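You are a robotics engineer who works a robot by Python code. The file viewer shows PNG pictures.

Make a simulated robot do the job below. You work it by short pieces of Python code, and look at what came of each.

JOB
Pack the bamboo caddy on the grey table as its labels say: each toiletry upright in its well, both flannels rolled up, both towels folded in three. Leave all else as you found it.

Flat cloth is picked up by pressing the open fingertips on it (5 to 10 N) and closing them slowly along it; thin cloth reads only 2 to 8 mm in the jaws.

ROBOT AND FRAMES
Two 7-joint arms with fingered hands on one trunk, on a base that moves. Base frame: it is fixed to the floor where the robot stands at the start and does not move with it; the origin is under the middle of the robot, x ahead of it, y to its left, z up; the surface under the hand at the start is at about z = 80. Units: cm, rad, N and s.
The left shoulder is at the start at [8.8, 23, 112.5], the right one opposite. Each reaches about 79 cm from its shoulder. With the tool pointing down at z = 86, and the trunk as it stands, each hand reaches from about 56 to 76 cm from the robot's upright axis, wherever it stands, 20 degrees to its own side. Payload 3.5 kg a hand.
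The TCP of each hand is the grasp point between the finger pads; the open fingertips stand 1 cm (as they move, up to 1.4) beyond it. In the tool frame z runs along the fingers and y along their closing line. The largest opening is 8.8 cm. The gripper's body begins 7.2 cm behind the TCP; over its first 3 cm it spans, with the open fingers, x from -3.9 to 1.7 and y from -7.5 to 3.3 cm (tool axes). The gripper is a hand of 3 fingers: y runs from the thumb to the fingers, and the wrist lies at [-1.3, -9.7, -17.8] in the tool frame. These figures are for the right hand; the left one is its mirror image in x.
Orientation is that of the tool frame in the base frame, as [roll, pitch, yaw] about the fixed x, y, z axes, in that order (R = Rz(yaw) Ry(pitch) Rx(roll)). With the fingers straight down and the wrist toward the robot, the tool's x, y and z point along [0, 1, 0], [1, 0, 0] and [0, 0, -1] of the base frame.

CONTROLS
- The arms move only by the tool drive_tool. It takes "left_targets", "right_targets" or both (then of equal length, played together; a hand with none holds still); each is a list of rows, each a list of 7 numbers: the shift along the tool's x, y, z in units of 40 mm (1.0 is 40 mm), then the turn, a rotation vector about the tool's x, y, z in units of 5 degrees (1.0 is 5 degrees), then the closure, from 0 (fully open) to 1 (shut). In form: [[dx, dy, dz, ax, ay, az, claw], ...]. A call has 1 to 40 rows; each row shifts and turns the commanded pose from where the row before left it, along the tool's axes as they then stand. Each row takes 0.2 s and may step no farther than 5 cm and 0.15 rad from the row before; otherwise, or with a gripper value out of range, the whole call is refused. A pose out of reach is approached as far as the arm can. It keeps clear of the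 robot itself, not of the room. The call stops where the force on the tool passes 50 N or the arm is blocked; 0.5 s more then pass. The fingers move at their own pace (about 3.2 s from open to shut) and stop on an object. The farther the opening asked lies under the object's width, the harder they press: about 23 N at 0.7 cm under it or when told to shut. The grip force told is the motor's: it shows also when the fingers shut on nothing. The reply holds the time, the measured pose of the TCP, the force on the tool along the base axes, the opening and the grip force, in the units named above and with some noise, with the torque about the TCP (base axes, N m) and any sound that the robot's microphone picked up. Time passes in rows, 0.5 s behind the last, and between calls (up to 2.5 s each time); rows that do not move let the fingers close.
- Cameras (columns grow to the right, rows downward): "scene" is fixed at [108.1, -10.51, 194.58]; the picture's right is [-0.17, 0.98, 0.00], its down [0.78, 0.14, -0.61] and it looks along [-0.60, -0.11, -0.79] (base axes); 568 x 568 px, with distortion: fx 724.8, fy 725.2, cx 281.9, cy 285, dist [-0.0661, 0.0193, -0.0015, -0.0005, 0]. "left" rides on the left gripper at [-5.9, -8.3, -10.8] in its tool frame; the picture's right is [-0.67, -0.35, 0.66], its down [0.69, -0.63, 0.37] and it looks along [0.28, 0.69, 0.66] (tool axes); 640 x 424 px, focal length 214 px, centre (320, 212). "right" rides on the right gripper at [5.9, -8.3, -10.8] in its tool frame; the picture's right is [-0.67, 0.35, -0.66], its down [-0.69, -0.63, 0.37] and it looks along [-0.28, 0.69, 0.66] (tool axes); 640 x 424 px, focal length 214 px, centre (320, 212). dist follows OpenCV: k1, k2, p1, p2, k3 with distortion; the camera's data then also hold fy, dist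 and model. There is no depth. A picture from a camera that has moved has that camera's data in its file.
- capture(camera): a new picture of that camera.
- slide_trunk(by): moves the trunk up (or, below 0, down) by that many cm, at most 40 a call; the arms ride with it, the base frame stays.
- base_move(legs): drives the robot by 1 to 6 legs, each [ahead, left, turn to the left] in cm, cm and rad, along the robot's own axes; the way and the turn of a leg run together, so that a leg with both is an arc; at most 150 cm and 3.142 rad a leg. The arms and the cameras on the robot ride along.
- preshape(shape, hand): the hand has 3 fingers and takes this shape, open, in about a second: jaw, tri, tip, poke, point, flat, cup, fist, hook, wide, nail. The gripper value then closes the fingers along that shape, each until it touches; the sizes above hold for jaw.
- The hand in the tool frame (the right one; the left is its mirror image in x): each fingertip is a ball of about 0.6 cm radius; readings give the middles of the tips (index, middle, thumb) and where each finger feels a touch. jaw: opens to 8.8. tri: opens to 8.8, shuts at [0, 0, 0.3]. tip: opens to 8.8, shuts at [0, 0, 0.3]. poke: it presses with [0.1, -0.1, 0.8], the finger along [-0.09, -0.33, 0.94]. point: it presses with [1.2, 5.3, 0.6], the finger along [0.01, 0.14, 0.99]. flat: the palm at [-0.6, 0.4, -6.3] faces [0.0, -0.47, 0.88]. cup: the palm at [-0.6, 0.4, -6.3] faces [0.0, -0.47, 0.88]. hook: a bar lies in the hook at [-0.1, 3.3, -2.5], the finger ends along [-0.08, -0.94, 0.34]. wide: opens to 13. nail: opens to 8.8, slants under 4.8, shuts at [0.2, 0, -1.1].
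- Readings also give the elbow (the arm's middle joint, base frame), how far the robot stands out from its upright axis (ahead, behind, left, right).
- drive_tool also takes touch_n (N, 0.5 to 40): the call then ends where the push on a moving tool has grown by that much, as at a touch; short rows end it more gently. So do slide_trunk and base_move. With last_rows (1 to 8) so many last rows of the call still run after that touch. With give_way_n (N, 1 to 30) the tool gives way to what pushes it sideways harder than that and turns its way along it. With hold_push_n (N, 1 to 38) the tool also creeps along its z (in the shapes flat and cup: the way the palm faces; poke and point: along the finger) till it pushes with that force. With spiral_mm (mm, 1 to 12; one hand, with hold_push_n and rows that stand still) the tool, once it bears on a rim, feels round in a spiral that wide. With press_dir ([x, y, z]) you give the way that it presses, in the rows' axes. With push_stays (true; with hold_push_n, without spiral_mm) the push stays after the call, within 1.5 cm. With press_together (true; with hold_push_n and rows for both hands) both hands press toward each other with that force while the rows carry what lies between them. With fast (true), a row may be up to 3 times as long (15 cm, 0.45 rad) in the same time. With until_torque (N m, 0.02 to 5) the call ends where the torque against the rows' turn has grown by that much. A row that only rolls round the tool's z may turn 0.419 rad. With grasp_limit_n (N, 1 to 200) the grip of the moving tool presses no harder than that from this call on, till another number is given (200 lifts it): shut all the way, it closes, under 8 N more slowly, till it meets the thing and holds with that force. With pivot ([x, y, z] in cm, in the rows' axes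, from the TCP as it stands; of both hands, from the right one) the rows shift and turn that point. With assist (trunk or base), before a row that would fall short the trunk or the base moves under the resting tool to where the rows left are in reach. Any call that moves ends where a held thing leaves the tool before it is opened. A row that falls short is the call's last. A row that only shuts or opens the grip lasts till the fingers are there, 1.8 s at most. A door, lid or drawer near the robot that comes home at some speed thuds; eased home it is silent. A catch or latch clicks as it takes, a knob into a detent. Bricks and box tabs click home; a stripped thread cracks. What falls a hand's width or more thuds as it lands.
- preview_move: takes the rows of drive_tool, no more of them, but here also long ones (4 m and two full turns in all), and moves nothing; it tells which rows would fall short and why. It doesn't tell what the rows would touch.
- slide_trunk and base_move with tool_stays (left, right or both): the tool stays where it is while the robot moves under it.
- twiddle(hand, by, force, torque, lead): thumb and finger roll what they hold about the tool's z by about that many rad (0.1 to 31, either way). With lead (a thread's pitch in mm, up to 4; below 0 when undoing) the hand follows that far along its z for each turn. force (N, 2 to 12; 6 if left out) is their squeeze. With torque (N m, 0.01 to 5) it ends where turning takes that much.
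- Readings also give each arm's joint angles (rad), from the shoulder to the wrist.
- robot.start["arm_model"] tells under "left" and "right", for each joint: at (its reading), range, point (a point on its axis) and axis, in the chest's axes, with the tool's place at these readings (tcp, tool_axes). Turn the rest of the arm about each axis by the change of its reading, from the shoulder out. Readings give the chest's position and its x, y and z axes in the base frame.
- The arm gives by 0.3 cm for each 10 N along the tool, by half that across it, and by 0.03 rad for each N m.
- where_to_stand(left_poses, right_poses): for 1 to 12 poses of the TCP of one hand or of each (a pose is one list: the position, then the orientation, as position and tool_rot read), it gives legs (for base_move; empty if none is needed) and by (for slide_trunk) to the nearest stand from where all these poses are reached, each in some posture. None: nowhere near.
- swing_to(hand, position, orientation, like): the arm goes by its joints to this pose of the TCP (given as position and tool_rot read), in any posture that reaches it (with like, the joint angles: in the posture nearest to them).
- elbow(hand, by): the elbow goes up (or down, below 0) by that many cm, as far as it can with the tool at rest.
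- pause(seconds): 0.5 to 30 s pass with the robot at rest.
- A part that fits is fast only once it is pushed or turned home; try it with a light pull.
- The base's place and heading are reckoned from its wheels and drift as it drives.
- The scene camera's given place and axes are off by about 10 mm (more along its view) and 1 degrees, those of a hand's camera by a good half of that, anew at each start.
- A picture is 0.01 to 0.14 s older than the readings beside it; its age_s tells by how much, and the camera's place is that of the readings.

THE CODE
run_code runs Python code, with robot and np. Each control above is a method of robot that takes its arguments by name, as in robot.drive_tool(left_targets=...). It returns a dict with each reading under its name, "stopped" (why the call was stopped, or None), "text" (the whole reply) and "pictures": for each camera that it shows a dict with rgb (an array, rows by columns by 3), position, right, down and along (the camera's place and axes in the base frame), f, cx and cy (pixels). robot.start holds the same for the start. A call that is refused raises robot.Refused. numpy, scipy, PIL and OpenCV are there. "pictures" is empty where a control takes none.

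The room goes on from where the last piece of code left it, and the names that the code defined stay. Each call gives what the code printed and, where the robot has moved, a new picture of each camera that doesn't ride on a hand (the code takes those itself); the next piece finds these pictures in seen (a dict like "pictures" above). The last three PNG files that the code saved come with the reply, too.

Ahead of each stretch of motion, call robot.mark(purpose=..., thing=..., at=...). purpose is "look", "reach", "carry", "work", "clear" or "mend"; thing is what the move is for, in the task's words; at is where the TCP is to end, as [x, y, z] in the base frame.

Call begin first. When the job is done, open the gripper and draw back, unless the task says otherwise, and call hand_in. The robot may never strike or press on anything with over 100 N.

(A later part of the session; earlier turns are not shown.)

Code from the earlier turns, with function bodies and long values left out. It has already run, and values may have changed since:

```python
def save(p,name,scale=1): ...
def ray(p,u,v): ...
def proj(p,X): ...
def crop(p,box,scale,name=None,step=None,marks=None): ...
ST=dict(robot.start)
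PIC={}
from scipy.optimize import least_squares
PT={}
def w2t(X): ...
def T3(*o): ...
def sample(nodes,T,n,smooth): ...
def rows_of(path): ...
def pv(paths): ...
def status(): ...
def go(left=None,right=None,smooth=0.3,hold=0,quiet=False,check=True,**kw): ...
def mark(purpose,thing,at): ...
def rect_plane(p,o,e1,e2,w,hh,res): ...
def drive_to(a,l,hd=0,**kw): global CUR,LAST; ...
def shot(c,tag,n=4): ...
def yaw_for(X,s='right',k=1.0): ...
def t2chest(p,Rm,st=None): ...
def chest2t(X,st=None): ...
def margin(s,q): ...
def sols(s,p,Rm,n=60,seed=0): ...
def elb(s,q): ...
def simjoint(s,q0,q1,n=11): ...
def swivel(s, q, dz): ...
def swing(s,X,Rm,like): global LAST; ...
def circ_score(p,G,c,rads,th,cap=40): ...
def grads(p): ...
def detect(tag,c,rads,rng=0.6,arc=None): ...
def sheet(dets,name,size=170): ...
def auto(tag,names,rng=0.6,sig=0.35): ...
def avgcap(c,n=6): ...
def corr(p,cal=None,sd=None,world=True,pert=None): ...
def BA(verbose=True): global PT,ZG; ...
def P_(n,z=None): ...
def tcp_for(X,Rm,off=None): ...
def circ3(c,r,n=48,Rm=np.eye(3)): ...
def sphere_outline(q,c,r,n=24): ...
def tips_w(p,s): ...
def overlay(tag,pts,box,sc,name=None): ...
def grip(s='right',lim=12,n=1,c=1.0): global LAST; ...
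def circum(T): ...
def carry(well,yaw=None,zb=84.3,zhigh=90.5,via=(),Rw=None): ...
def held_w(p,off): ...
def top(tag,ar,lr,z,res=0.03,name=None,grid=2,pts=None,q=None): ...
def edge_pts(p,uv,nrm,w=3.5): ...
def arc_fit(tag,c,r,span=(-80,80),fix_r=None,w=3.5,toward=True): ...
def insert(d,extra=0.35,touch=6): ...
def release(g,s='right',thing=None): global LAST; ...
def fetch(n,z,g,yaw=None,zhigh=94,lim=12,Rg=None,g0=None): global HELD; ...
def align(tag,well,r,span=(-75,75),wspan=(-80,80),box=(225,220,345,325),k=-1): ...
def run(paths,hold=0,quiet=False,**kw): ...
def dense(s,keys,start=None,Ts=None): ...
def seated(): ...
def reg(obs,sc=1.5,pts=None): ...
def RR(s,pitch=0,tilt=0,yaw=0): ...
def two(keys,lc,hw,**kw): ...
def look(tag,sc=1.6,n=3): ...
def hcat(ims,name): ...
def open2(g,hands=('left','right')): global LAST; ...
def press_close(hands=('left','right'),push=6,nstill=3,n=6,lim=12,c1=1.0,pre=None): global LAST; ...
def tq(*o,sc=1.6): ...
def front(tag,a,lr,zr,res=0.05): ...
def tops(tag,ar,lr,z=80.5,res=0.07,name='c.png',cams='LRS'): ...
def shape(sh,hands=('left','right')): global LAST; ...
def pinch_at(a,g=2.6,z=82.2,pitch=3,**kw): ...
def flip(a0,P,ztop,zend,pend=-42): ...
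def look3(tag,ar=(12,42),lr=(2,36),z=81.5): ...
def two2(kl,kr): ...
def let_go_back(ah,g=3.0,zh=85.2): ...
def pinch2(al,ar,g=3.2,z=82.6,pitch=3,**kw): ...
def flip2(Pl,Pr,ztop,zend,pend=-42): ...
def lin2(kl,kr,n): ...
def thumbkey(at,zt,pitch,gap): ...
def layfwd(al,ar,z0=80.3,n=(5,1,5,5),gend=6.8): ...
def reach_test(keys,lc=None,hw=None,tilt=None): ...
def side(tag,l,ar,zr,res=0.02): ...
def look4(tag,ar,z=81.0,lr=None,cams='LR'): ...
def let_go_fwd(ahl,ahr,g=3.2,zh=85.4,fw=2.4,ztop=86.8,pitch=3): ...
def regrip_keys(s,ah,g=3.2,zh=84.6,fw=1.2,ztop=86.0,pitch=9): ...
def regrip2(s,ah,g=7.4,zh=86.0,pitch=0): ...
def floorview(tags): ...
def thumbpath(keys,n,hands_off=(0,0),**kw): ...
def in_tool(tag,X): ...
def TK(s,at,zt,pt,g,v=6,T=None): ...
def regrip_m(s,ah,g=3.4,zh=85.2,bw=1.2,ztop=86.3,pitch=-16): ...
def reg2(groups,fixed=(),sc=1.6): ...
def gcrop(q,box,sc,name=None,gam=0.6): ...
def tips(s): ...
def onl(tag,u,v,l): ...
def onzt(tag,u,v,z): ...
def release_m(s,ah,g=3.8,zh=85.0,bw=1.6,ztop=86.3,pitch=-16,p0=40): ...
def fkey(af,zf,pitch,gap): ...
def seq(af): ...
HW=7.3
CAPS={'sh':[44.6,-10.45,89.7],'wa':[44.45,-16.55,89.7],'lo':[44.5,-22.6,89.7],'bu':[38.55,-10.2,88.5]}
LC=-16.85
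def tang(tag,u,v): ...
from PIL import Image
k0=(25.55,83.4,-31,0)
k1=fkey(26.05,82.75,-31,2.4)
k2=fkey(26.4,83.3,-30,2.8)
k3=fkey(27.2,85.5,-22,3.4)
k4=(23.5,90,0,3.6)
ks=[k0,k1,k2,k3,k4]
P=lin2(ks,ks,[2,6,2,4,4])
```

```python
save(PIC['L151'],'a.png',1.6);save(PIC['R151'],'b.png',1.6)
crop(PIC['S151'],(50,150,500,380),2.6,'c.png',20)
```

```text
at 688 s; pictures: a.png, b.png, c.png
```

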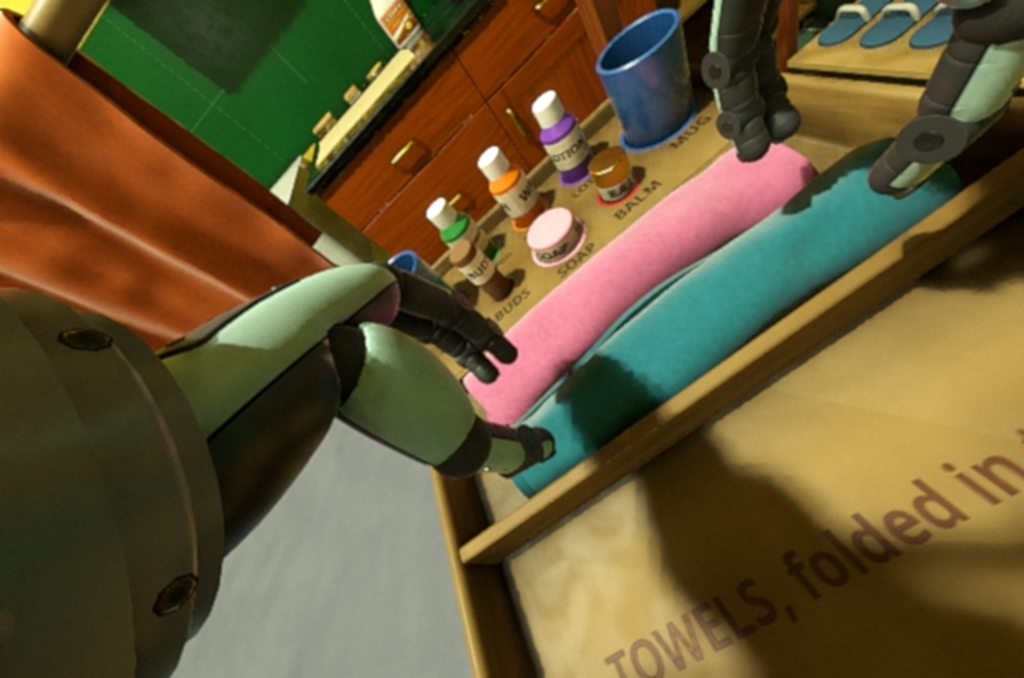

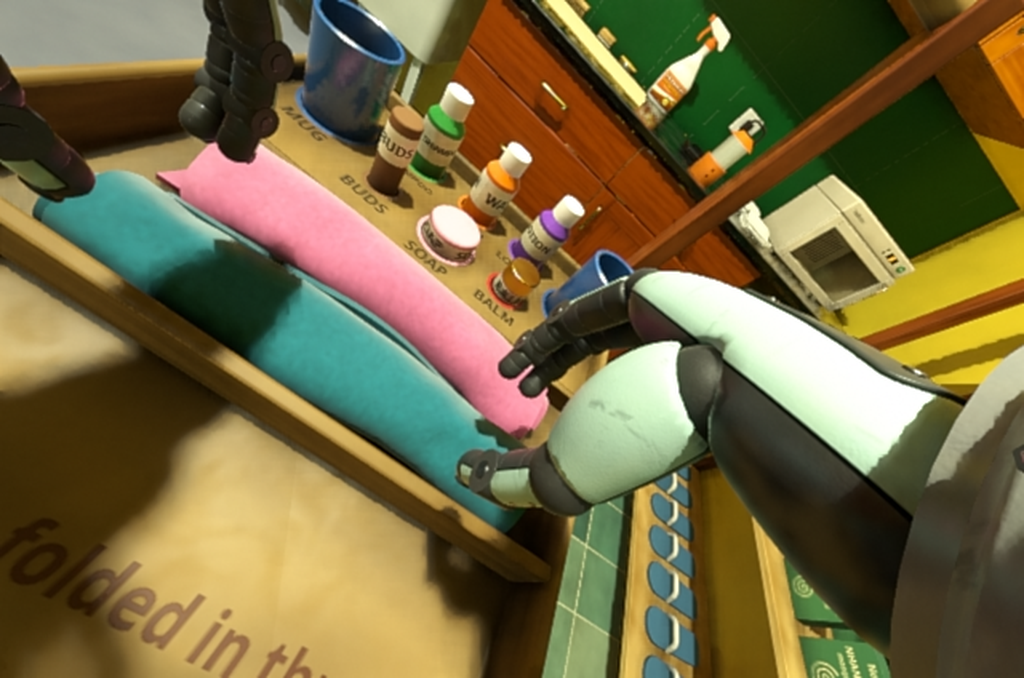

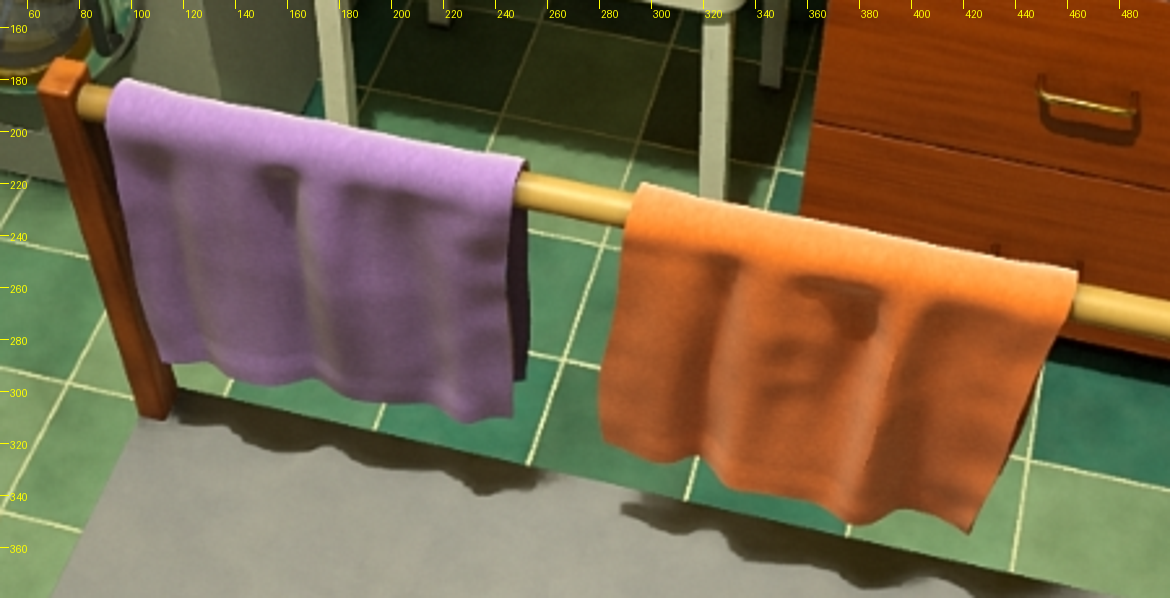

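```python
def rt(keys,hw=8.5,tilt=3):
    t=reach_test(keys,LC,hw,tilt);return '\n'.join(x for x in t.split('\n') if 'fingertips' not in x)
for p in(20,30,40,55):
    print(p,rt([(35,105,p),(52.3,112.3,p)]))
print('pull',rt([(35,105,40),(49,104,50)]))
print('lift',rt([(35,105,40),(48,118,35),(35,121,25),(27,121,15)]))
print('drape',rt([(27,119,15),(27,114,10),(13,99,10),(29,85,-15)]))
```

```text
20 every row is in reach
30 every row is in reach
40 every row is in reach
55 every row is in reach
pull every row is in reach
lift every row is in reach
drape every row is in reach
at 688 s; pictures: scene
```

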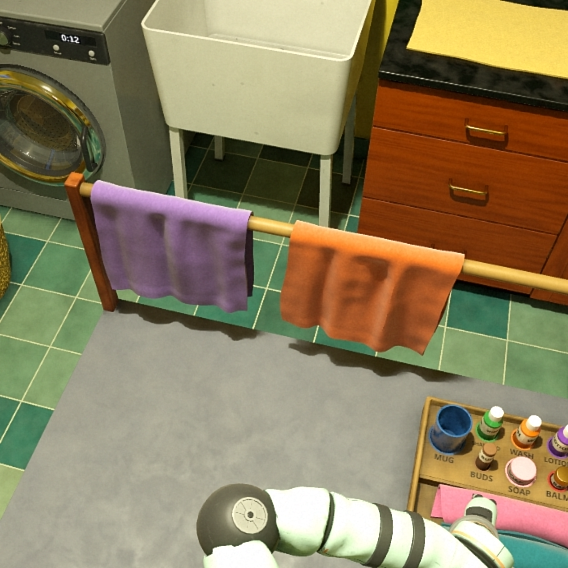

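```python
LC=13.65;HW=8.3;TILT=4
mark('reach','orange towel',(53.9,LC+HW,112.3))
drive_to(-27.0,LC)
look('152')
P=two([(32,106,20,4.4,22),(43,117,35,4.4,22)],LC,HW,tilt=TILT)
go(**P,smooth=0.4)
look('153')
```

```text
[[0.81, 30.1, 0.0127]]
  left [24.42 20.91 89.9 ] z [ 0.   -0.14 -0.99] y [1.   0.01 0.  ] F [0.68 1.16 2.  ] gap 3.58 grip 0.1 elbow [  8.17  51.48 116.2 ]
  right [24.59  6.21 89.93] z [ 0.    0.14 -0.99] y [1.   0.01 0.  ] F [-0.36  1.76  1.3 ] gap 3.47 grip 0.1 elbow [  8.03 -25.26 111.  ]
  t 690.6 stopped None robot [-26.87  13.33  -0.  ] trunk [-19.0, 26.4] {}
  left [ 43.02  22.19 117.02] z [ 0.57 -0.07 -0.82] y [0.82 0.   0.57] F [-0.14  0.69  0.1 ] gap 4.31 grip 0.0 elbow [  7.84  48.05 123.4 ]
  right [ 43.02   5.63 117.03] z [ 0.57  0.06 -0.82] y [ 0.82 -0.    0.57] F [-0.08 -0.12 -1.6 ] gap 4.23 grip 0.1 elbow [  9.49 -20.38 119.6 ]
  t 692.9 stopped None robot [-26.88  13.3   -0.  ] trunk [-19.0, 26.4] {}
at 693 s; pictures: scene, a.png, b.png
```

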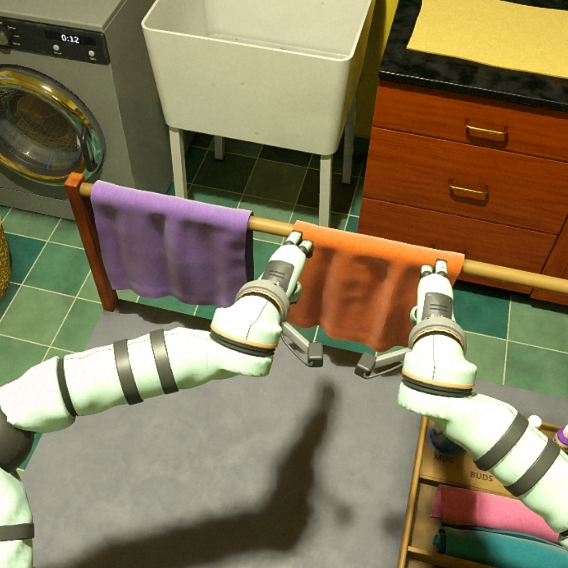

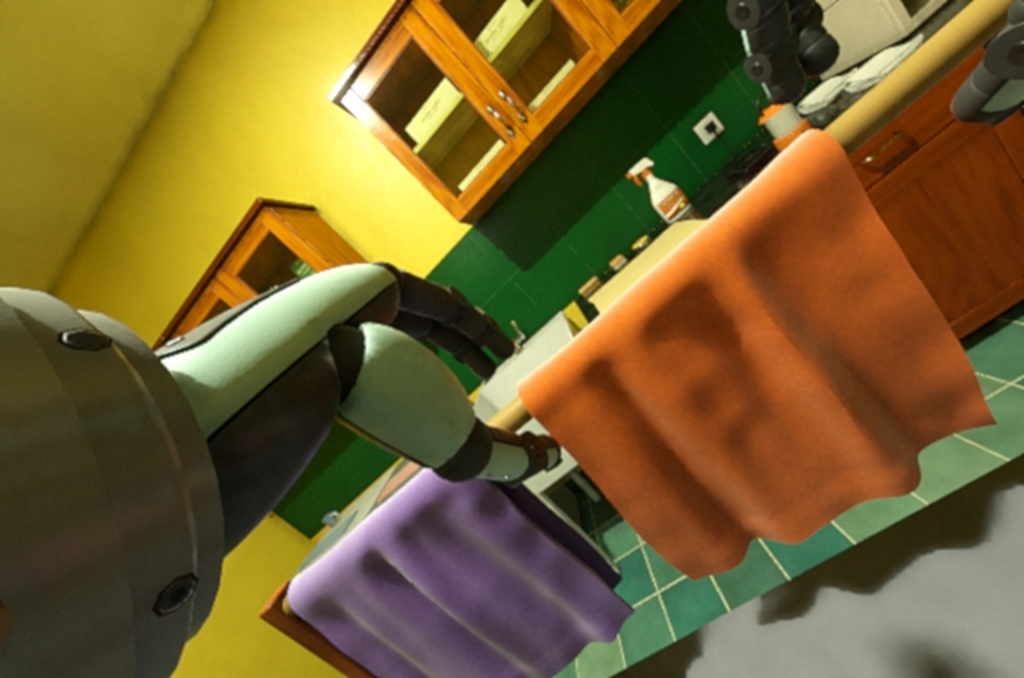

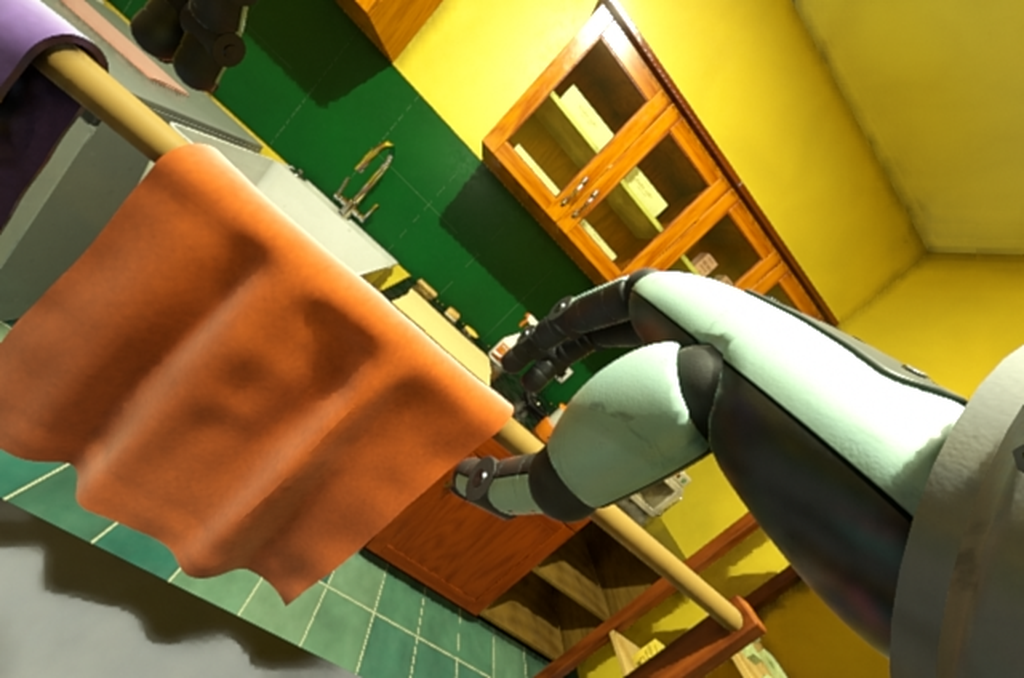

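```python
save(PIC['L152'],'a.png',1.6);save(PIC['R152'],'b.png',1.6)
for t in('L152','R152','L153','R153'):
    print(t,{n:np.round((proj(corr(PIC[t]),PT[n])[0]+.5)*1.6-.5) for n in PT if n in('cadNR','cadNL','cadFR','cadFL','postR','postL')})
print(PT.keys());print(CAPS)
```

```text
L152 {'cadNR': array([631.,  86.]), 'cadNL': array([1026., -288.]), 'cadFR': array([-3708.,  -824.]), 'postR': array([-182.,  315.]), 'cadFL': array([-1472.,   843.]), 'postL': array([ 1290., -2430.])}
R152 {'cadNR': array([599., 291.]), 'cadNL': array([791., 473.]), 'cadFR': array([-1208.,  6178.]), 'postR': array([ -293., -2449.]), 'cadFL': array([1280., 2337.]), 'postL': array([1210.,  323.])}
L153 {'cadNR': array([1183.,  502.]), 'cadNL': array([2332.,  -33.]), 'cadFR': array([35., 39.]), 'postR': array([269., 603.]), 'cadFL': array([-91., 332.]), 'postL': array([1634., -598.])}
R153 {'cadNR': array([233., 728.]), 'cadNL': array([550., 854.]), 'cadFR': array([ 771., -339.]), 'postR': array([-885., -805.]), 'cadFL': array([  300., -1419.]), 'postL': array([748., 609.])}
dict_keys(['mug2', 'soap', 'wash', 'lotion', 'shampoo', 'buds', 'mug1', 'balm', 'pinkNL', 'tealNR', 'wMUG1', 'wSHAM', 'wWASH', 'wLOT', 'wBUDS', 'wSOAP', 'wBALM', 'cadNR', 'wMUG2', 'cadNL', 'cadFR', 'tealNL', 'tealFL', 'pinkNR', 'postR', 'pinkFL', 'pinkFR', 'tealFR', 'cadFL', 'postL'])
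{'sh': [44.6, -10.45, 89.7], 'wa': [44.45, -16.55, 89.7], 'lo': [44.5, -22.6, 89.7], 'bu': [38.55, -10.2, 88.5]}
at 693 s; pictures: a.png, b.png
```

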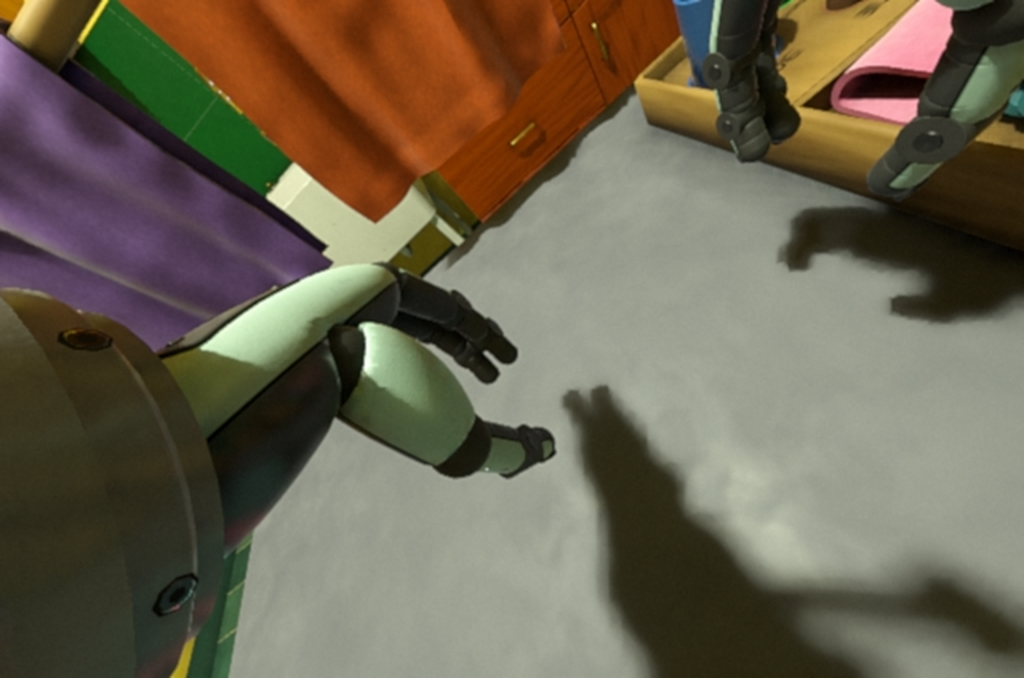

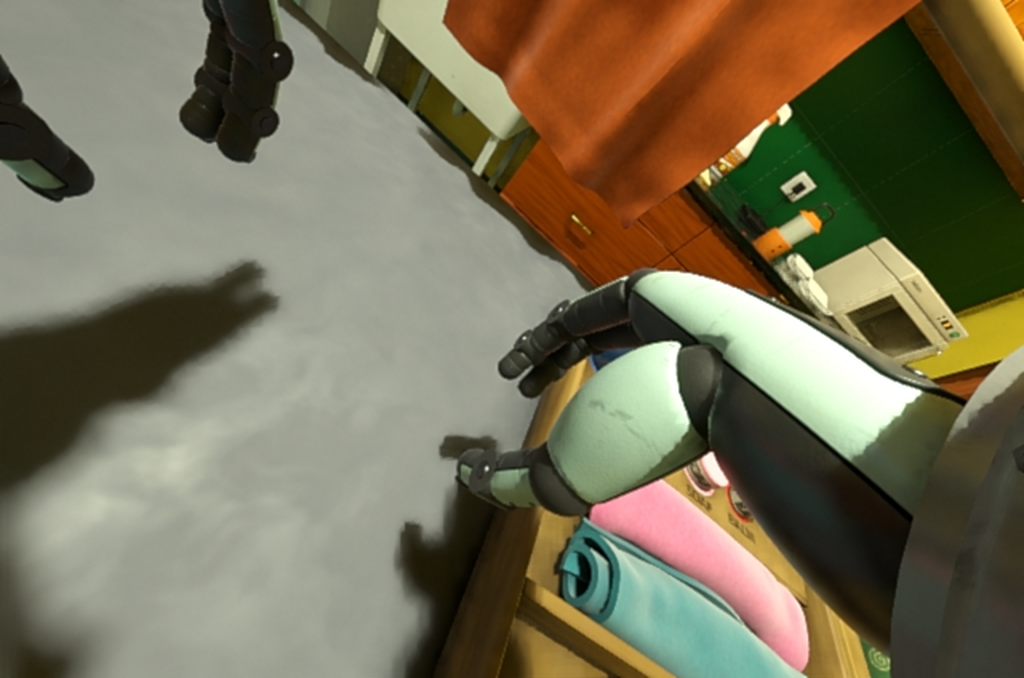

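```python
gcrop(PIC['L152'],(490,0,640,100),7,'a.png',0.6)
gcrop(PIC['R152'],(320,280,520,424),5,'b.png',0.8)
gcrop(PIC['S153'],(410,470,568,568),6,'c.png',0.8)
```

```text
at 693 s; pictures: a.png, b.png, c.png
```

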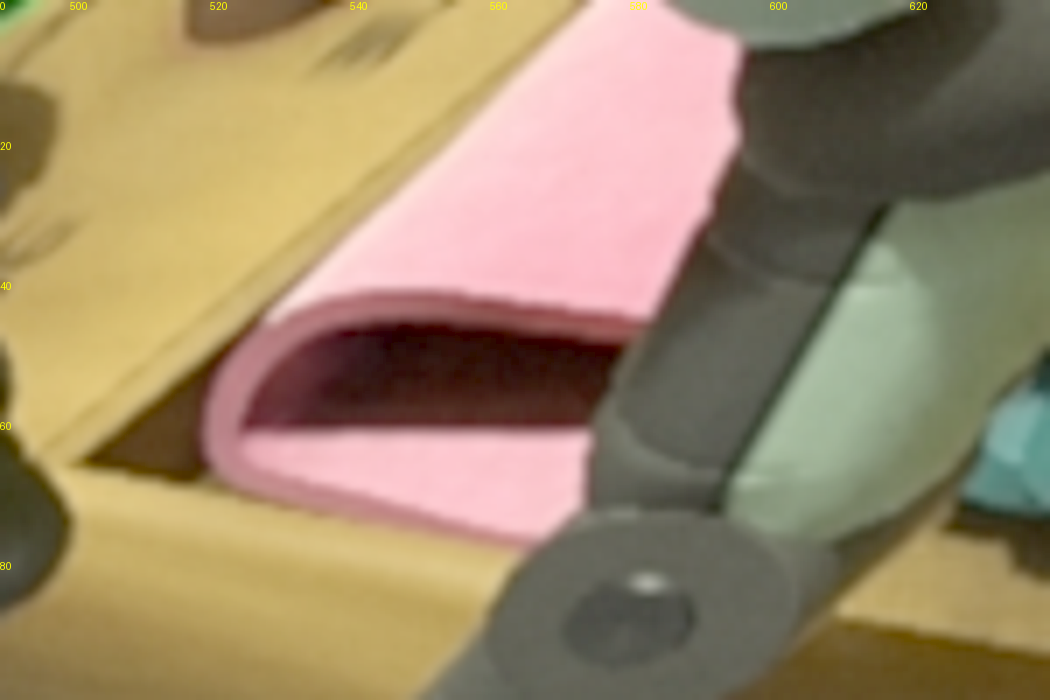

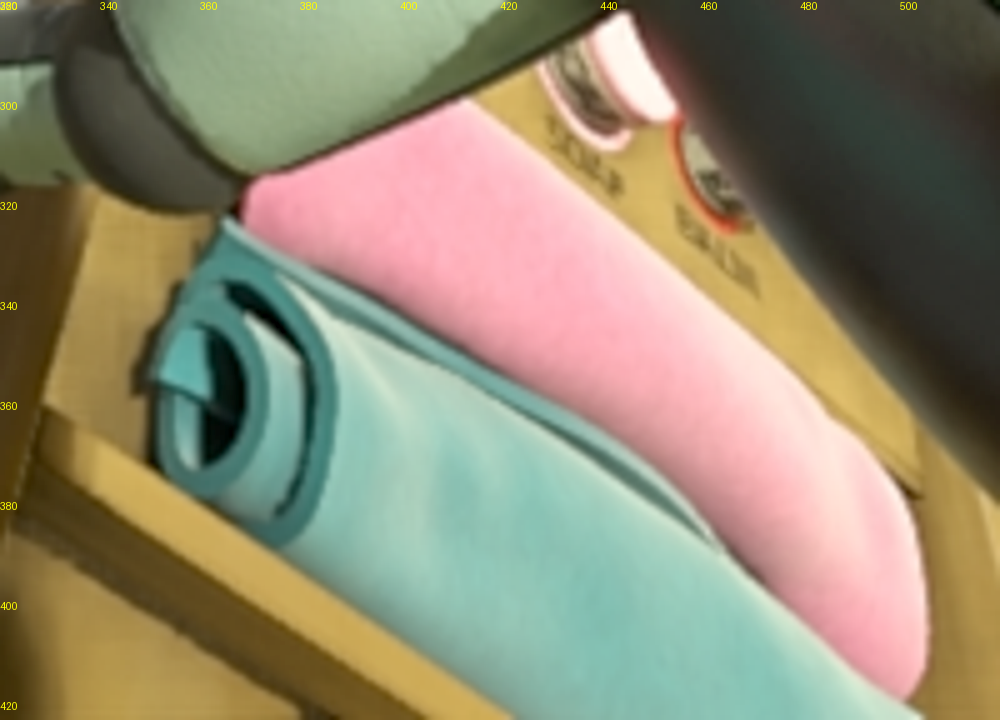

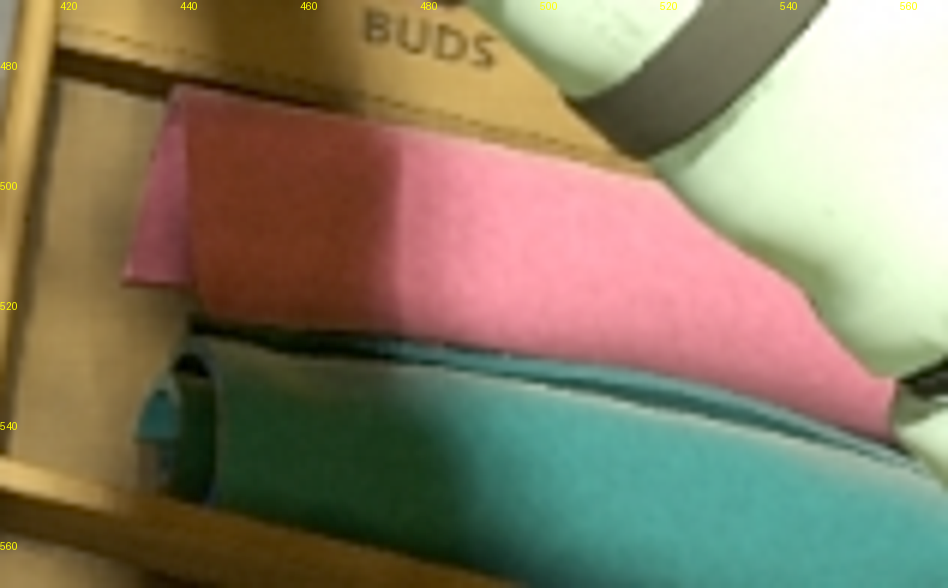

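```python
def zoom(tag,u,v,r=18,sc=8,gam=0.8,s=1.6):
    k=1 if tag[0]=='S' else s
    u=int(round((u+.5)/k));v=int(round((v+.5)/k))
    im=crop(PIC[tag],(u-r,v-r,u+r,v+r),sc,None,5)
    a=np.asarray(im).astype(float)/255
    return Image.fromarray((a**gam*255).astype(np.uint8))
def grid(ims,name,nc=4):
    w,h=ims[0].size;nr=-(-len(ims)//nc);o=Image.new('RGB',(w*nc,h*nr))
    for i,im in enumerate(ims): o.paste(im,((i%nc)*w,(i//nc)*h))
    o.save(name)
grid([zoom('L152',637,78),zoom('L153',270,603),zoom('R153',750,615),zoom('S151',422,354),zoom('L153',996,423),zoom('R153',286,603),zoom('R152',626,226),zoom('S151',248,303),zoom('L153',628,595),zoom('L152',330,255),zoom('S151',437,328),zoom('L152',376,218)],'a.png')
```

```text
at 693 s; pictures: a.png
```

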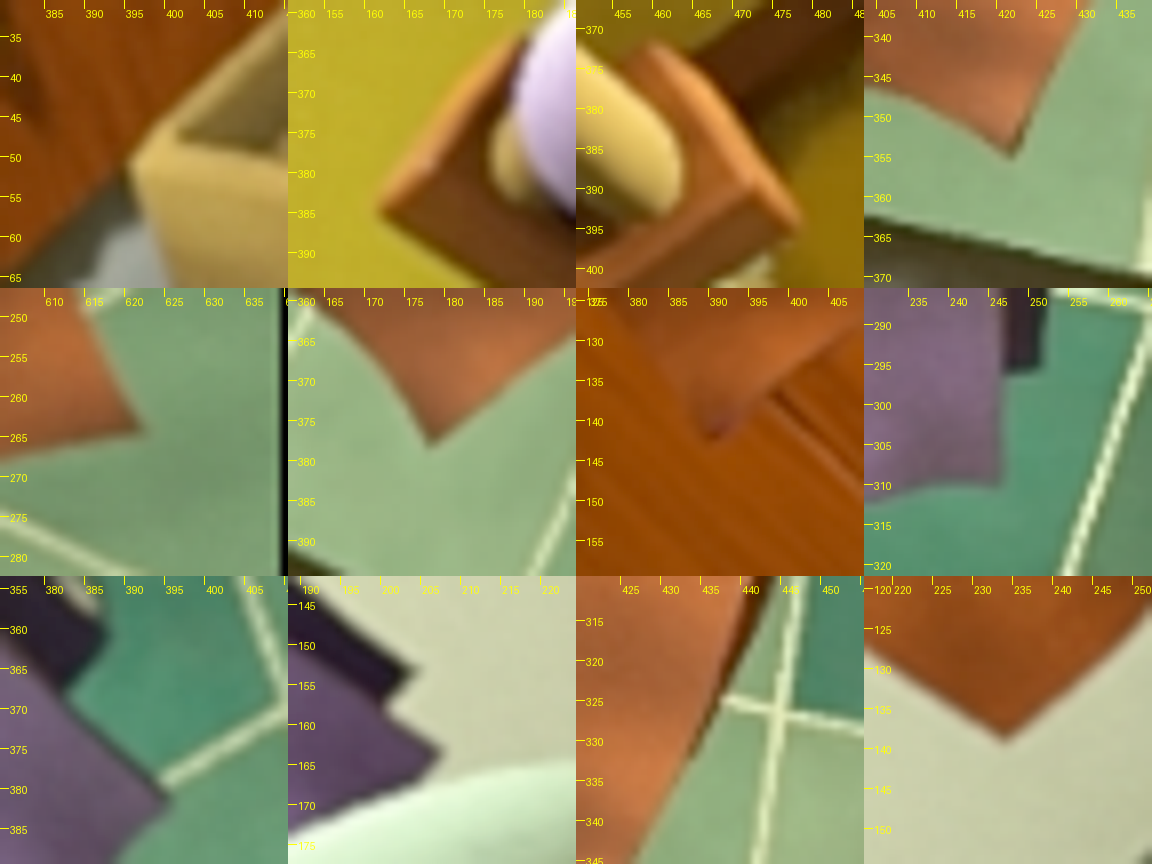

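```python
reg2([[('S151',422,355),('L153',623,264.5),('R153',178.5,378.3),('R152',389.5,142.5)],
      [('S151',247,310),('L153',395.5,381.3),('L152',207.3,163.5)],
      [('S151',251.5,295.8),('L153',388.5,361.3),('L152',204.3,153.3)]],
     fixed=[('L152','cadNR',394.7,50.5),('L153','postR',169,376),('R153','postL',467.5,383)],sc=1)
grid([zoom('L153',840,140,30,6),zoom('L153',980,20,22,8.2),zoom('L153',515,405,30,6),zoom('R153',165,145,30,6),zoom('R153',65,65,30,6),zoom('R153',510,425,30,6)],'a.png',3)
gcrop(PIC['S151'],(235,200,310,250),12,'b.png',0.8)
```

```text
shift [ 0.13 -0.39  0.  ] res [ 0.1  0.2 -0.4  1.   0.3  0.1  1.1  0.3  0.3 -1.   0.4  0.8 -0.2  0.1  0.6 -0.8  0.3  0.8 -0.4  0.4  1.   0.4  1.1 -1.7  0.3 -2. ] robot [-27.04  13.68  -0.  ] [array([52.7,  2.6, 88.8]), array([53.1, 33.6, 90.4]), array([55.7, 33.5, 91.1])]
at 693 s; pictures: a.png, b.png
```

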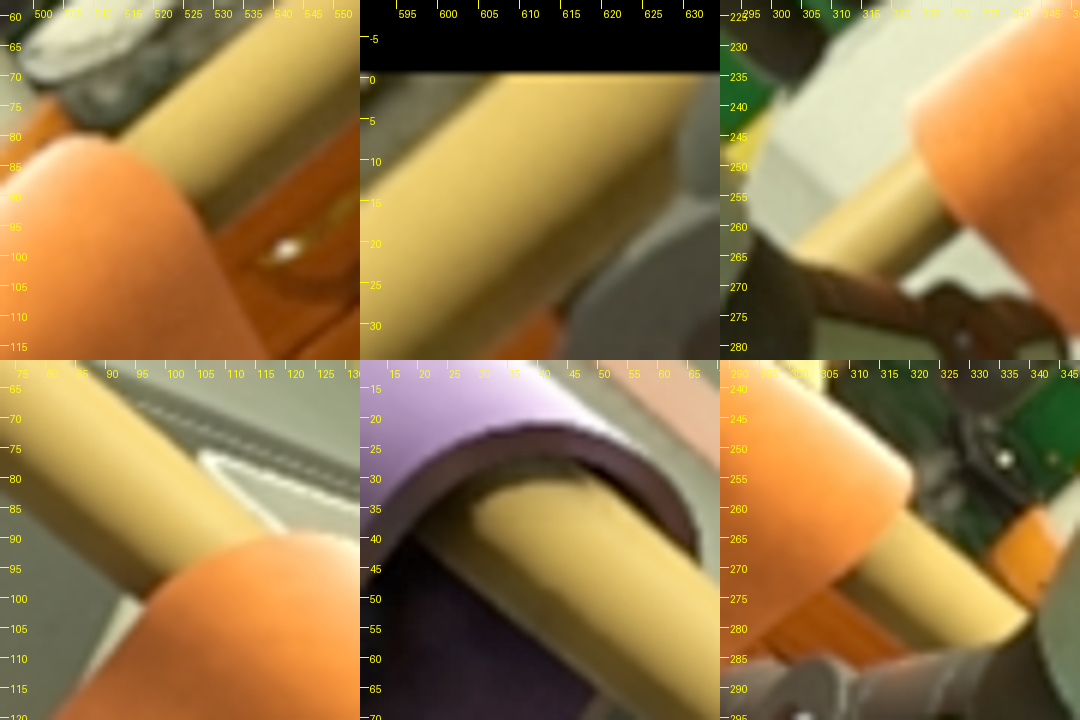

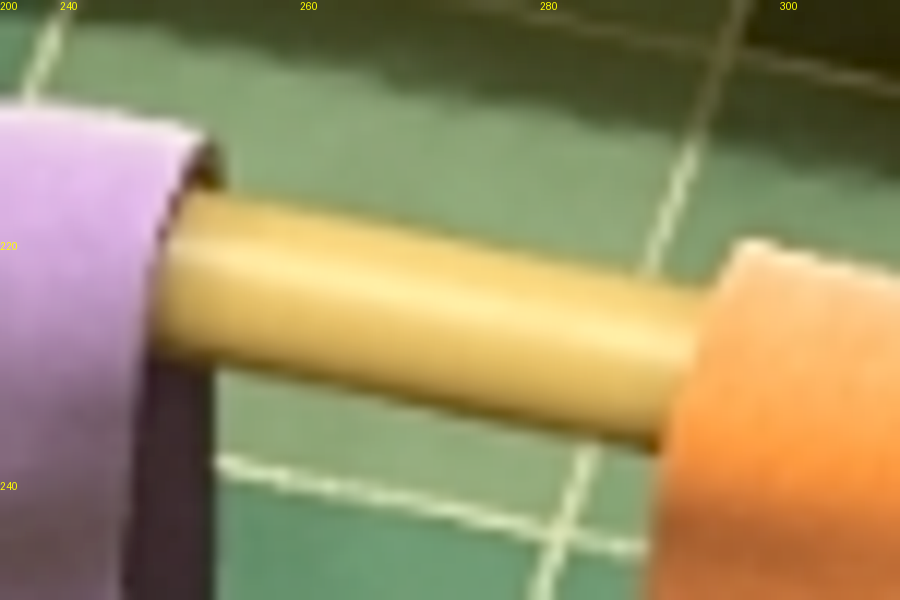

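```python
def sil(tag,u,v):
    q=corr(PIC[tag]);o,d=ray(q,u,v);o2=w2t(o);d2=w2t(o+d)-o2
    return o2,d2
def fitrod(obs,x0=(54.3,111.5,1.1)):
    def f(x):
        r=[]
        for t,u,v,sg in obs:
            o,d=sil(t,u,v);n=np.array([-d[2],d[0]]);n/=np.linalg.norm(n)
            r.append(n@(o[[0,2]]-x[:2])-sg*x[2])
        return np.array(r)
    s=least_squares(f,x0);print(np.round(s.x,2),np.round(s.fun,2));return s.x
obs=[('L153',514,80,1),('L153',608,-.3,1),('L153',590.5,14,1),('L153',528.5,96.5,-1),('L153',322,248.5,1),('L153',303,263.5,1),('L153',332,260,-1),('L153',321.5,270,-1),
('R153',120,88.5,1),('R153',48,29,1),('R153',96,101,-1),('R153',73,83,-1),('R153',21,41,-1),('R153',319,260,1),('R153',340,277.5,1),('R153',306,272,-1),('R153',321,284,-1),
('S151',255,216,1),('S151',290,223,1),('S151',253,230,-1),('S151',288,237,-1)]
fitrod(obs)
grid([zoom('L152',45,35,30,7),zoom('R152',965,55,30,7)],'a.png',2)
hcat([front('L153',54.3,(-2,36),(86,117),0.06),front('R153',54.3,(-2,36),(86,117),0.06)],'b.png')
```

```text
[ 54.01 112.23   1.07] [ 0.08 -0.01  0.05  0.1  -0.07  0.08  0.15  0.03  0.04 -0.1  -0.06 -0.11 -0.13 -0.05 -0.01 -0.03 -0.01 -0.02 -0.    0.01  0.04]
at 693 s; pictures: a.png, b.png
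```

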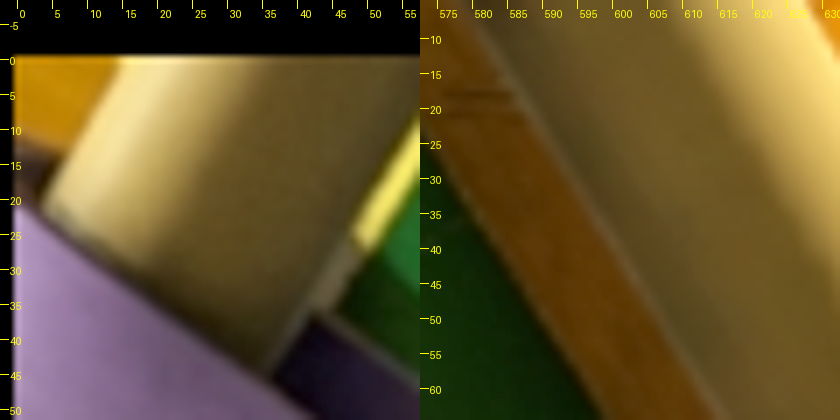

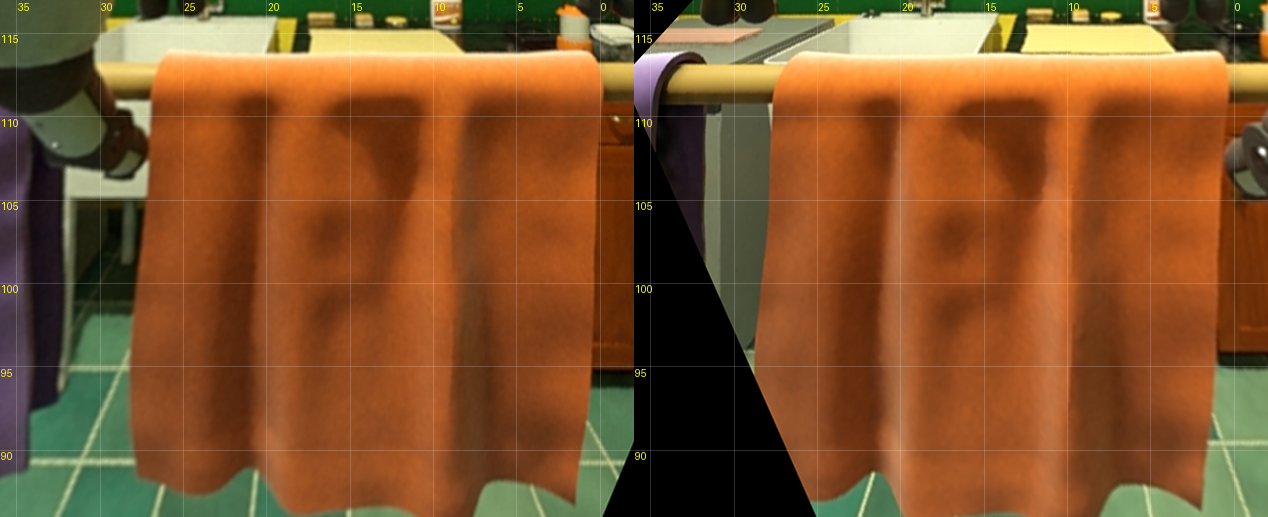

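```python
obs+= [('L152',14.5,0,1),('L152',3.5,21,1),('L152',43,34,-1),('R152',627,0,1),('R152',578,4,-1),('R152',613,63,-1)]
C=fitrod(obs)[:2]
print('orange back corner',onl('S151',433.5,333,1.5),onl('S151',433.5,333,2.3))
print('orange edges on the rod',onzt('S151',463.5,253.5,113.7),onzt('S151',296,219.5,113.7))
def rodkey(d,pitch,gap):
    p=np.radians(pitch);return (C[0]-d*np.sin(p),C[1]+d*np.cos(p),pitch,gap)
k=rodkey(4.0,30,4.4);print(k)
go(**two([k+(12,)],LC,HW,tilt=TILT),smooth=0.4)
look('154')
```

```text
[ 54.35 112.05   1.1 ] [ 0.13  0.03  0.09  0.17 -0.03  0.12  0.22  0.1   0.08 -0.06 -0.   -0.05 -0.08 -0.02  0.03  0.03  0.05 -0.17 -0.16 -0.1  -0.08 -0.06 -0.1  -0.13  0.04 -0.05
 -0.14]
orange back corner [56.05  1.5  91.13] [ 49.71   2.3  100.18]
orange edges on the rod [ 55.04   1.06 113.7 ] [ 55.06  25.99 113.7 ]
(np.float64(52.34689491645717), np.float64(115.51105223349009), 30, 4.4)
  left [ 52.28  22.04 115.58] z [ 0.5  -0.07 -0.86] y [0.86 0.   0.5 ] F [-1.1  -0.12  0.4 ] gap 4.31 grip 0.1 elbow [ 10.62  39.86 121.2 ]
  right [ 52.31   5.31 115.61] z [ 0.51  0.07 -0.86] y [0.86 0.   0.51] F [-0.24  1.69 -0.1 ] gap 4.23 grip 0.0 elbow [ 11.24 -12.66 119.  ]
  t 695.4 stopped None robot [-27.04  13.68  -0.  ] trunk [-19.0, 26.4] {}
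at 695 s; pictures: scene, a.png, b.png
```

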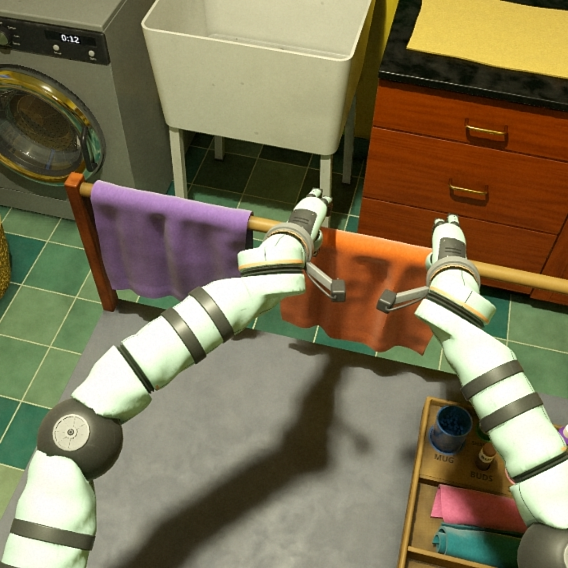

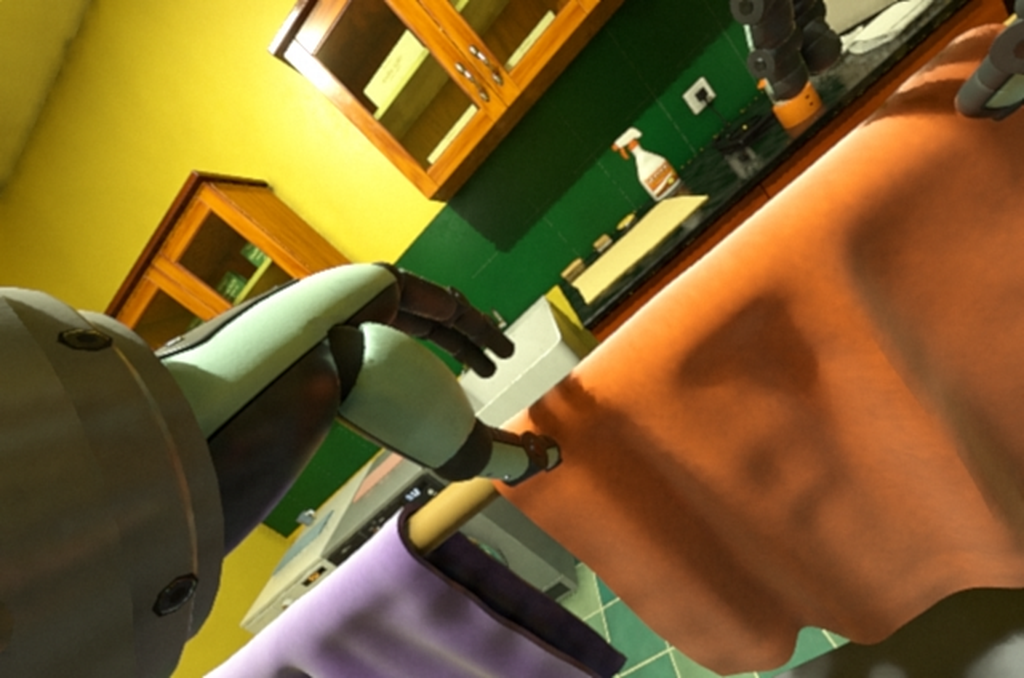

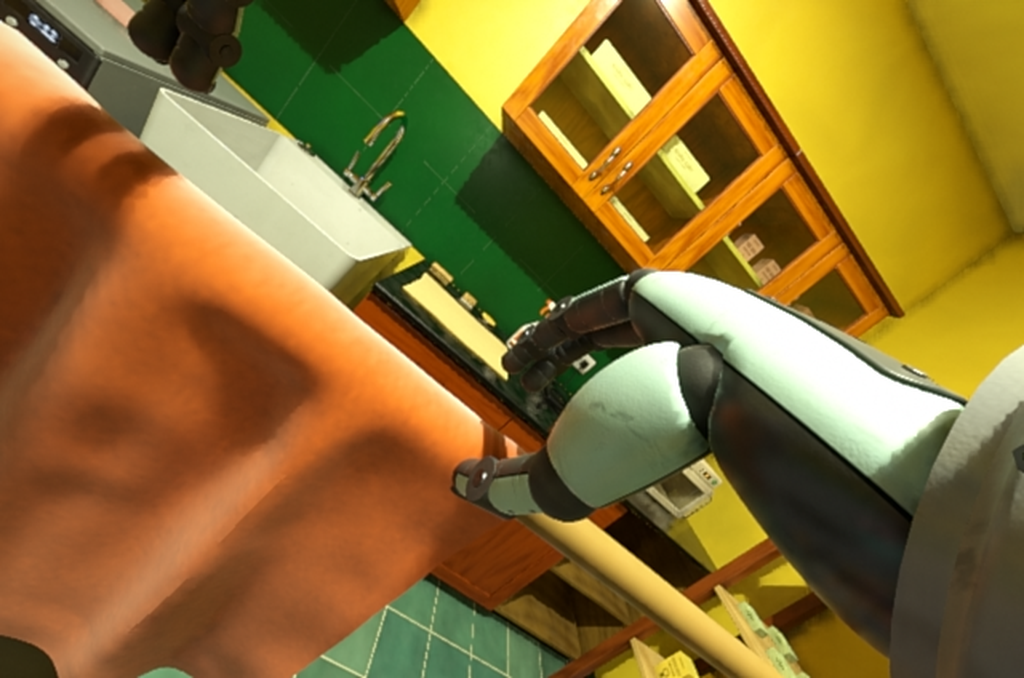

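```python
grid([zoom('L154',450,515,40,6),zoom('R154',600,555,40,6),zoom('R154',730,645,30,8)],'a.png',3)
```

```text
at 695 s; pictures: a.png
```

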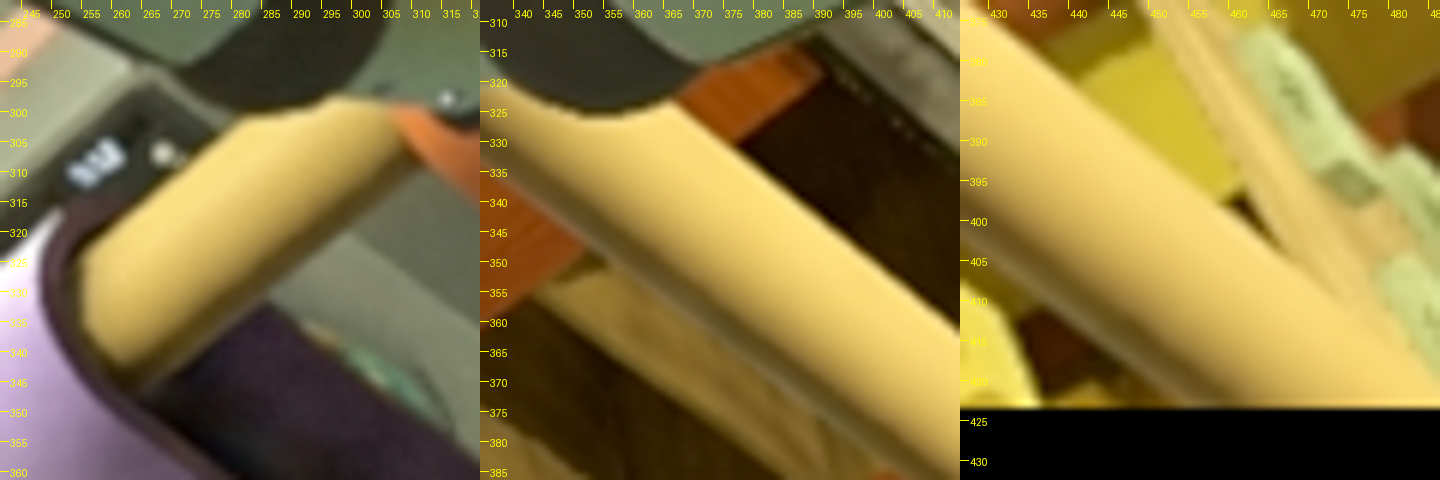

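```python
o4=[('L154',280,301.8,1),('L154',258,321,1),('L154',312.5,311,-1),('L154',285.5,331.5,-1),('R154',367,323.5,1),('R154',414,361,1),('R154',352,347.5,-1),('R154',335,336.5,-1),('R154',440.5,383,1),('R154',451,423,-1)]
for c in 'LR':
    fitrod([o for o in obs+o4 if o[0][0]==c])
fitrod([o for o in obs+o4 if o[0][0]!='S'])
fitrod([o for o in obs+o4 if o[0][-1] in '41'])
```

```text
[ 54.55 112.03   1.12] [ 0.06 -0.03  0.03  0.12 -0.09  0.06  0.17  0.05 -0.01 -0.04 -0.05  0.03 -0.02 -0.17 -0.12]
[ 54.26 112.03   1.15] [ 0.07 -0.07  0.1   0.05  0.02 -0.02  0.02  0.13  0.15 -0.02 -0.01 -0.1  -0.01  0.02 -0.04 -0.14 -0.02 -0.17]
[ 54.38 112.03   1.14] [ 0.1   0.    0.06  0.21 -0.06  0.09  0.26  0.14  0.05 -0.09  0.04 -0.01 -0.04 -0.05 -0.    0.07  0.09 -0.07 -0.11 -0.07  0.03  0.01 -0.08  0.09  0.04 -0.05
 -0.   -0.05 -0.02 -0.12 -0.22 -0.06 -0.26]
[ 54.02 112.19   1.14] [-0.06 -0.05  0.1   0.13  0.1   0.06  0.03  0.07 -0.02  0.01 -0.03 -0.13 -0.03 -0.16]
at 695 s; pictures: none, as the robot has not moved
```

```python
C=np.array([54.35,112.05])
k=rodkey(0.9,30,4.2)
mark('reach','orange towel',(k[0],LC+HW,k[1]))
ks=[rodkey(1.2,30,4.2),rodkey(0.9,30,3.6),rodkey(0.9,30,0)]
P=lin2(ks,ks,[4,2,4]);run(P,hold=2,grasp_limit_n=9)
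for s in('left','right'): print(s,tips(s),ST[s+'_fingertips'],ST.get(s+'_touch'))
look('155')
```

```text
left [ 53.82  21.92 112.98] z [ 0.5  -0.07 -0.86] y [ 0.87 -0.    0.5 ] F [-3.9   0.64  2.4 ] gap 2.38 grip 8.7 elbow [ 11.13  37.82 119.5 ]
  right [ 53.8    5.44 112.85] z [ 0.5   0.08 -0.87] y [0.87 0.   0.5 ] F [-3.22  0.78  2.  ] gap 2.38 grip 8.6 elbow [ 11.68 -10.84 117.6 ]
  t 698.7 stopped None robot [-27.04  13.68  -0.  ] trunk [-19.0, 26.4] {'left_mean force': [3.58, -1.42, 1.7], 'right_mean force': [3.12, -1.87, 1.68]}
left [[ 55.18  21.44 113.48]
 [ 55.38  22.84 113.5 ]
 [ 52.25  21.98 111.84]] [[-0.46, 1.43, 0.28], [0.94, 1.61, 0.27], [0.07, -1.93, 0.2]] [None, None, [0.11, -3.21, -0.9]]
right [[ 55.44   5.95 113.46]
 [ 55.46   4.64 113.42]
 [ 52.25   5.45 111.6 ]] [[0.48, 1.72, 0.32], [-0.83, 1.72, 0.27], [-0.01, -1.97, 0.31]] [None, None, [-0.13, -3.13, -0.94]]
at 700 s; pictures: scene, a.png, b.png
```

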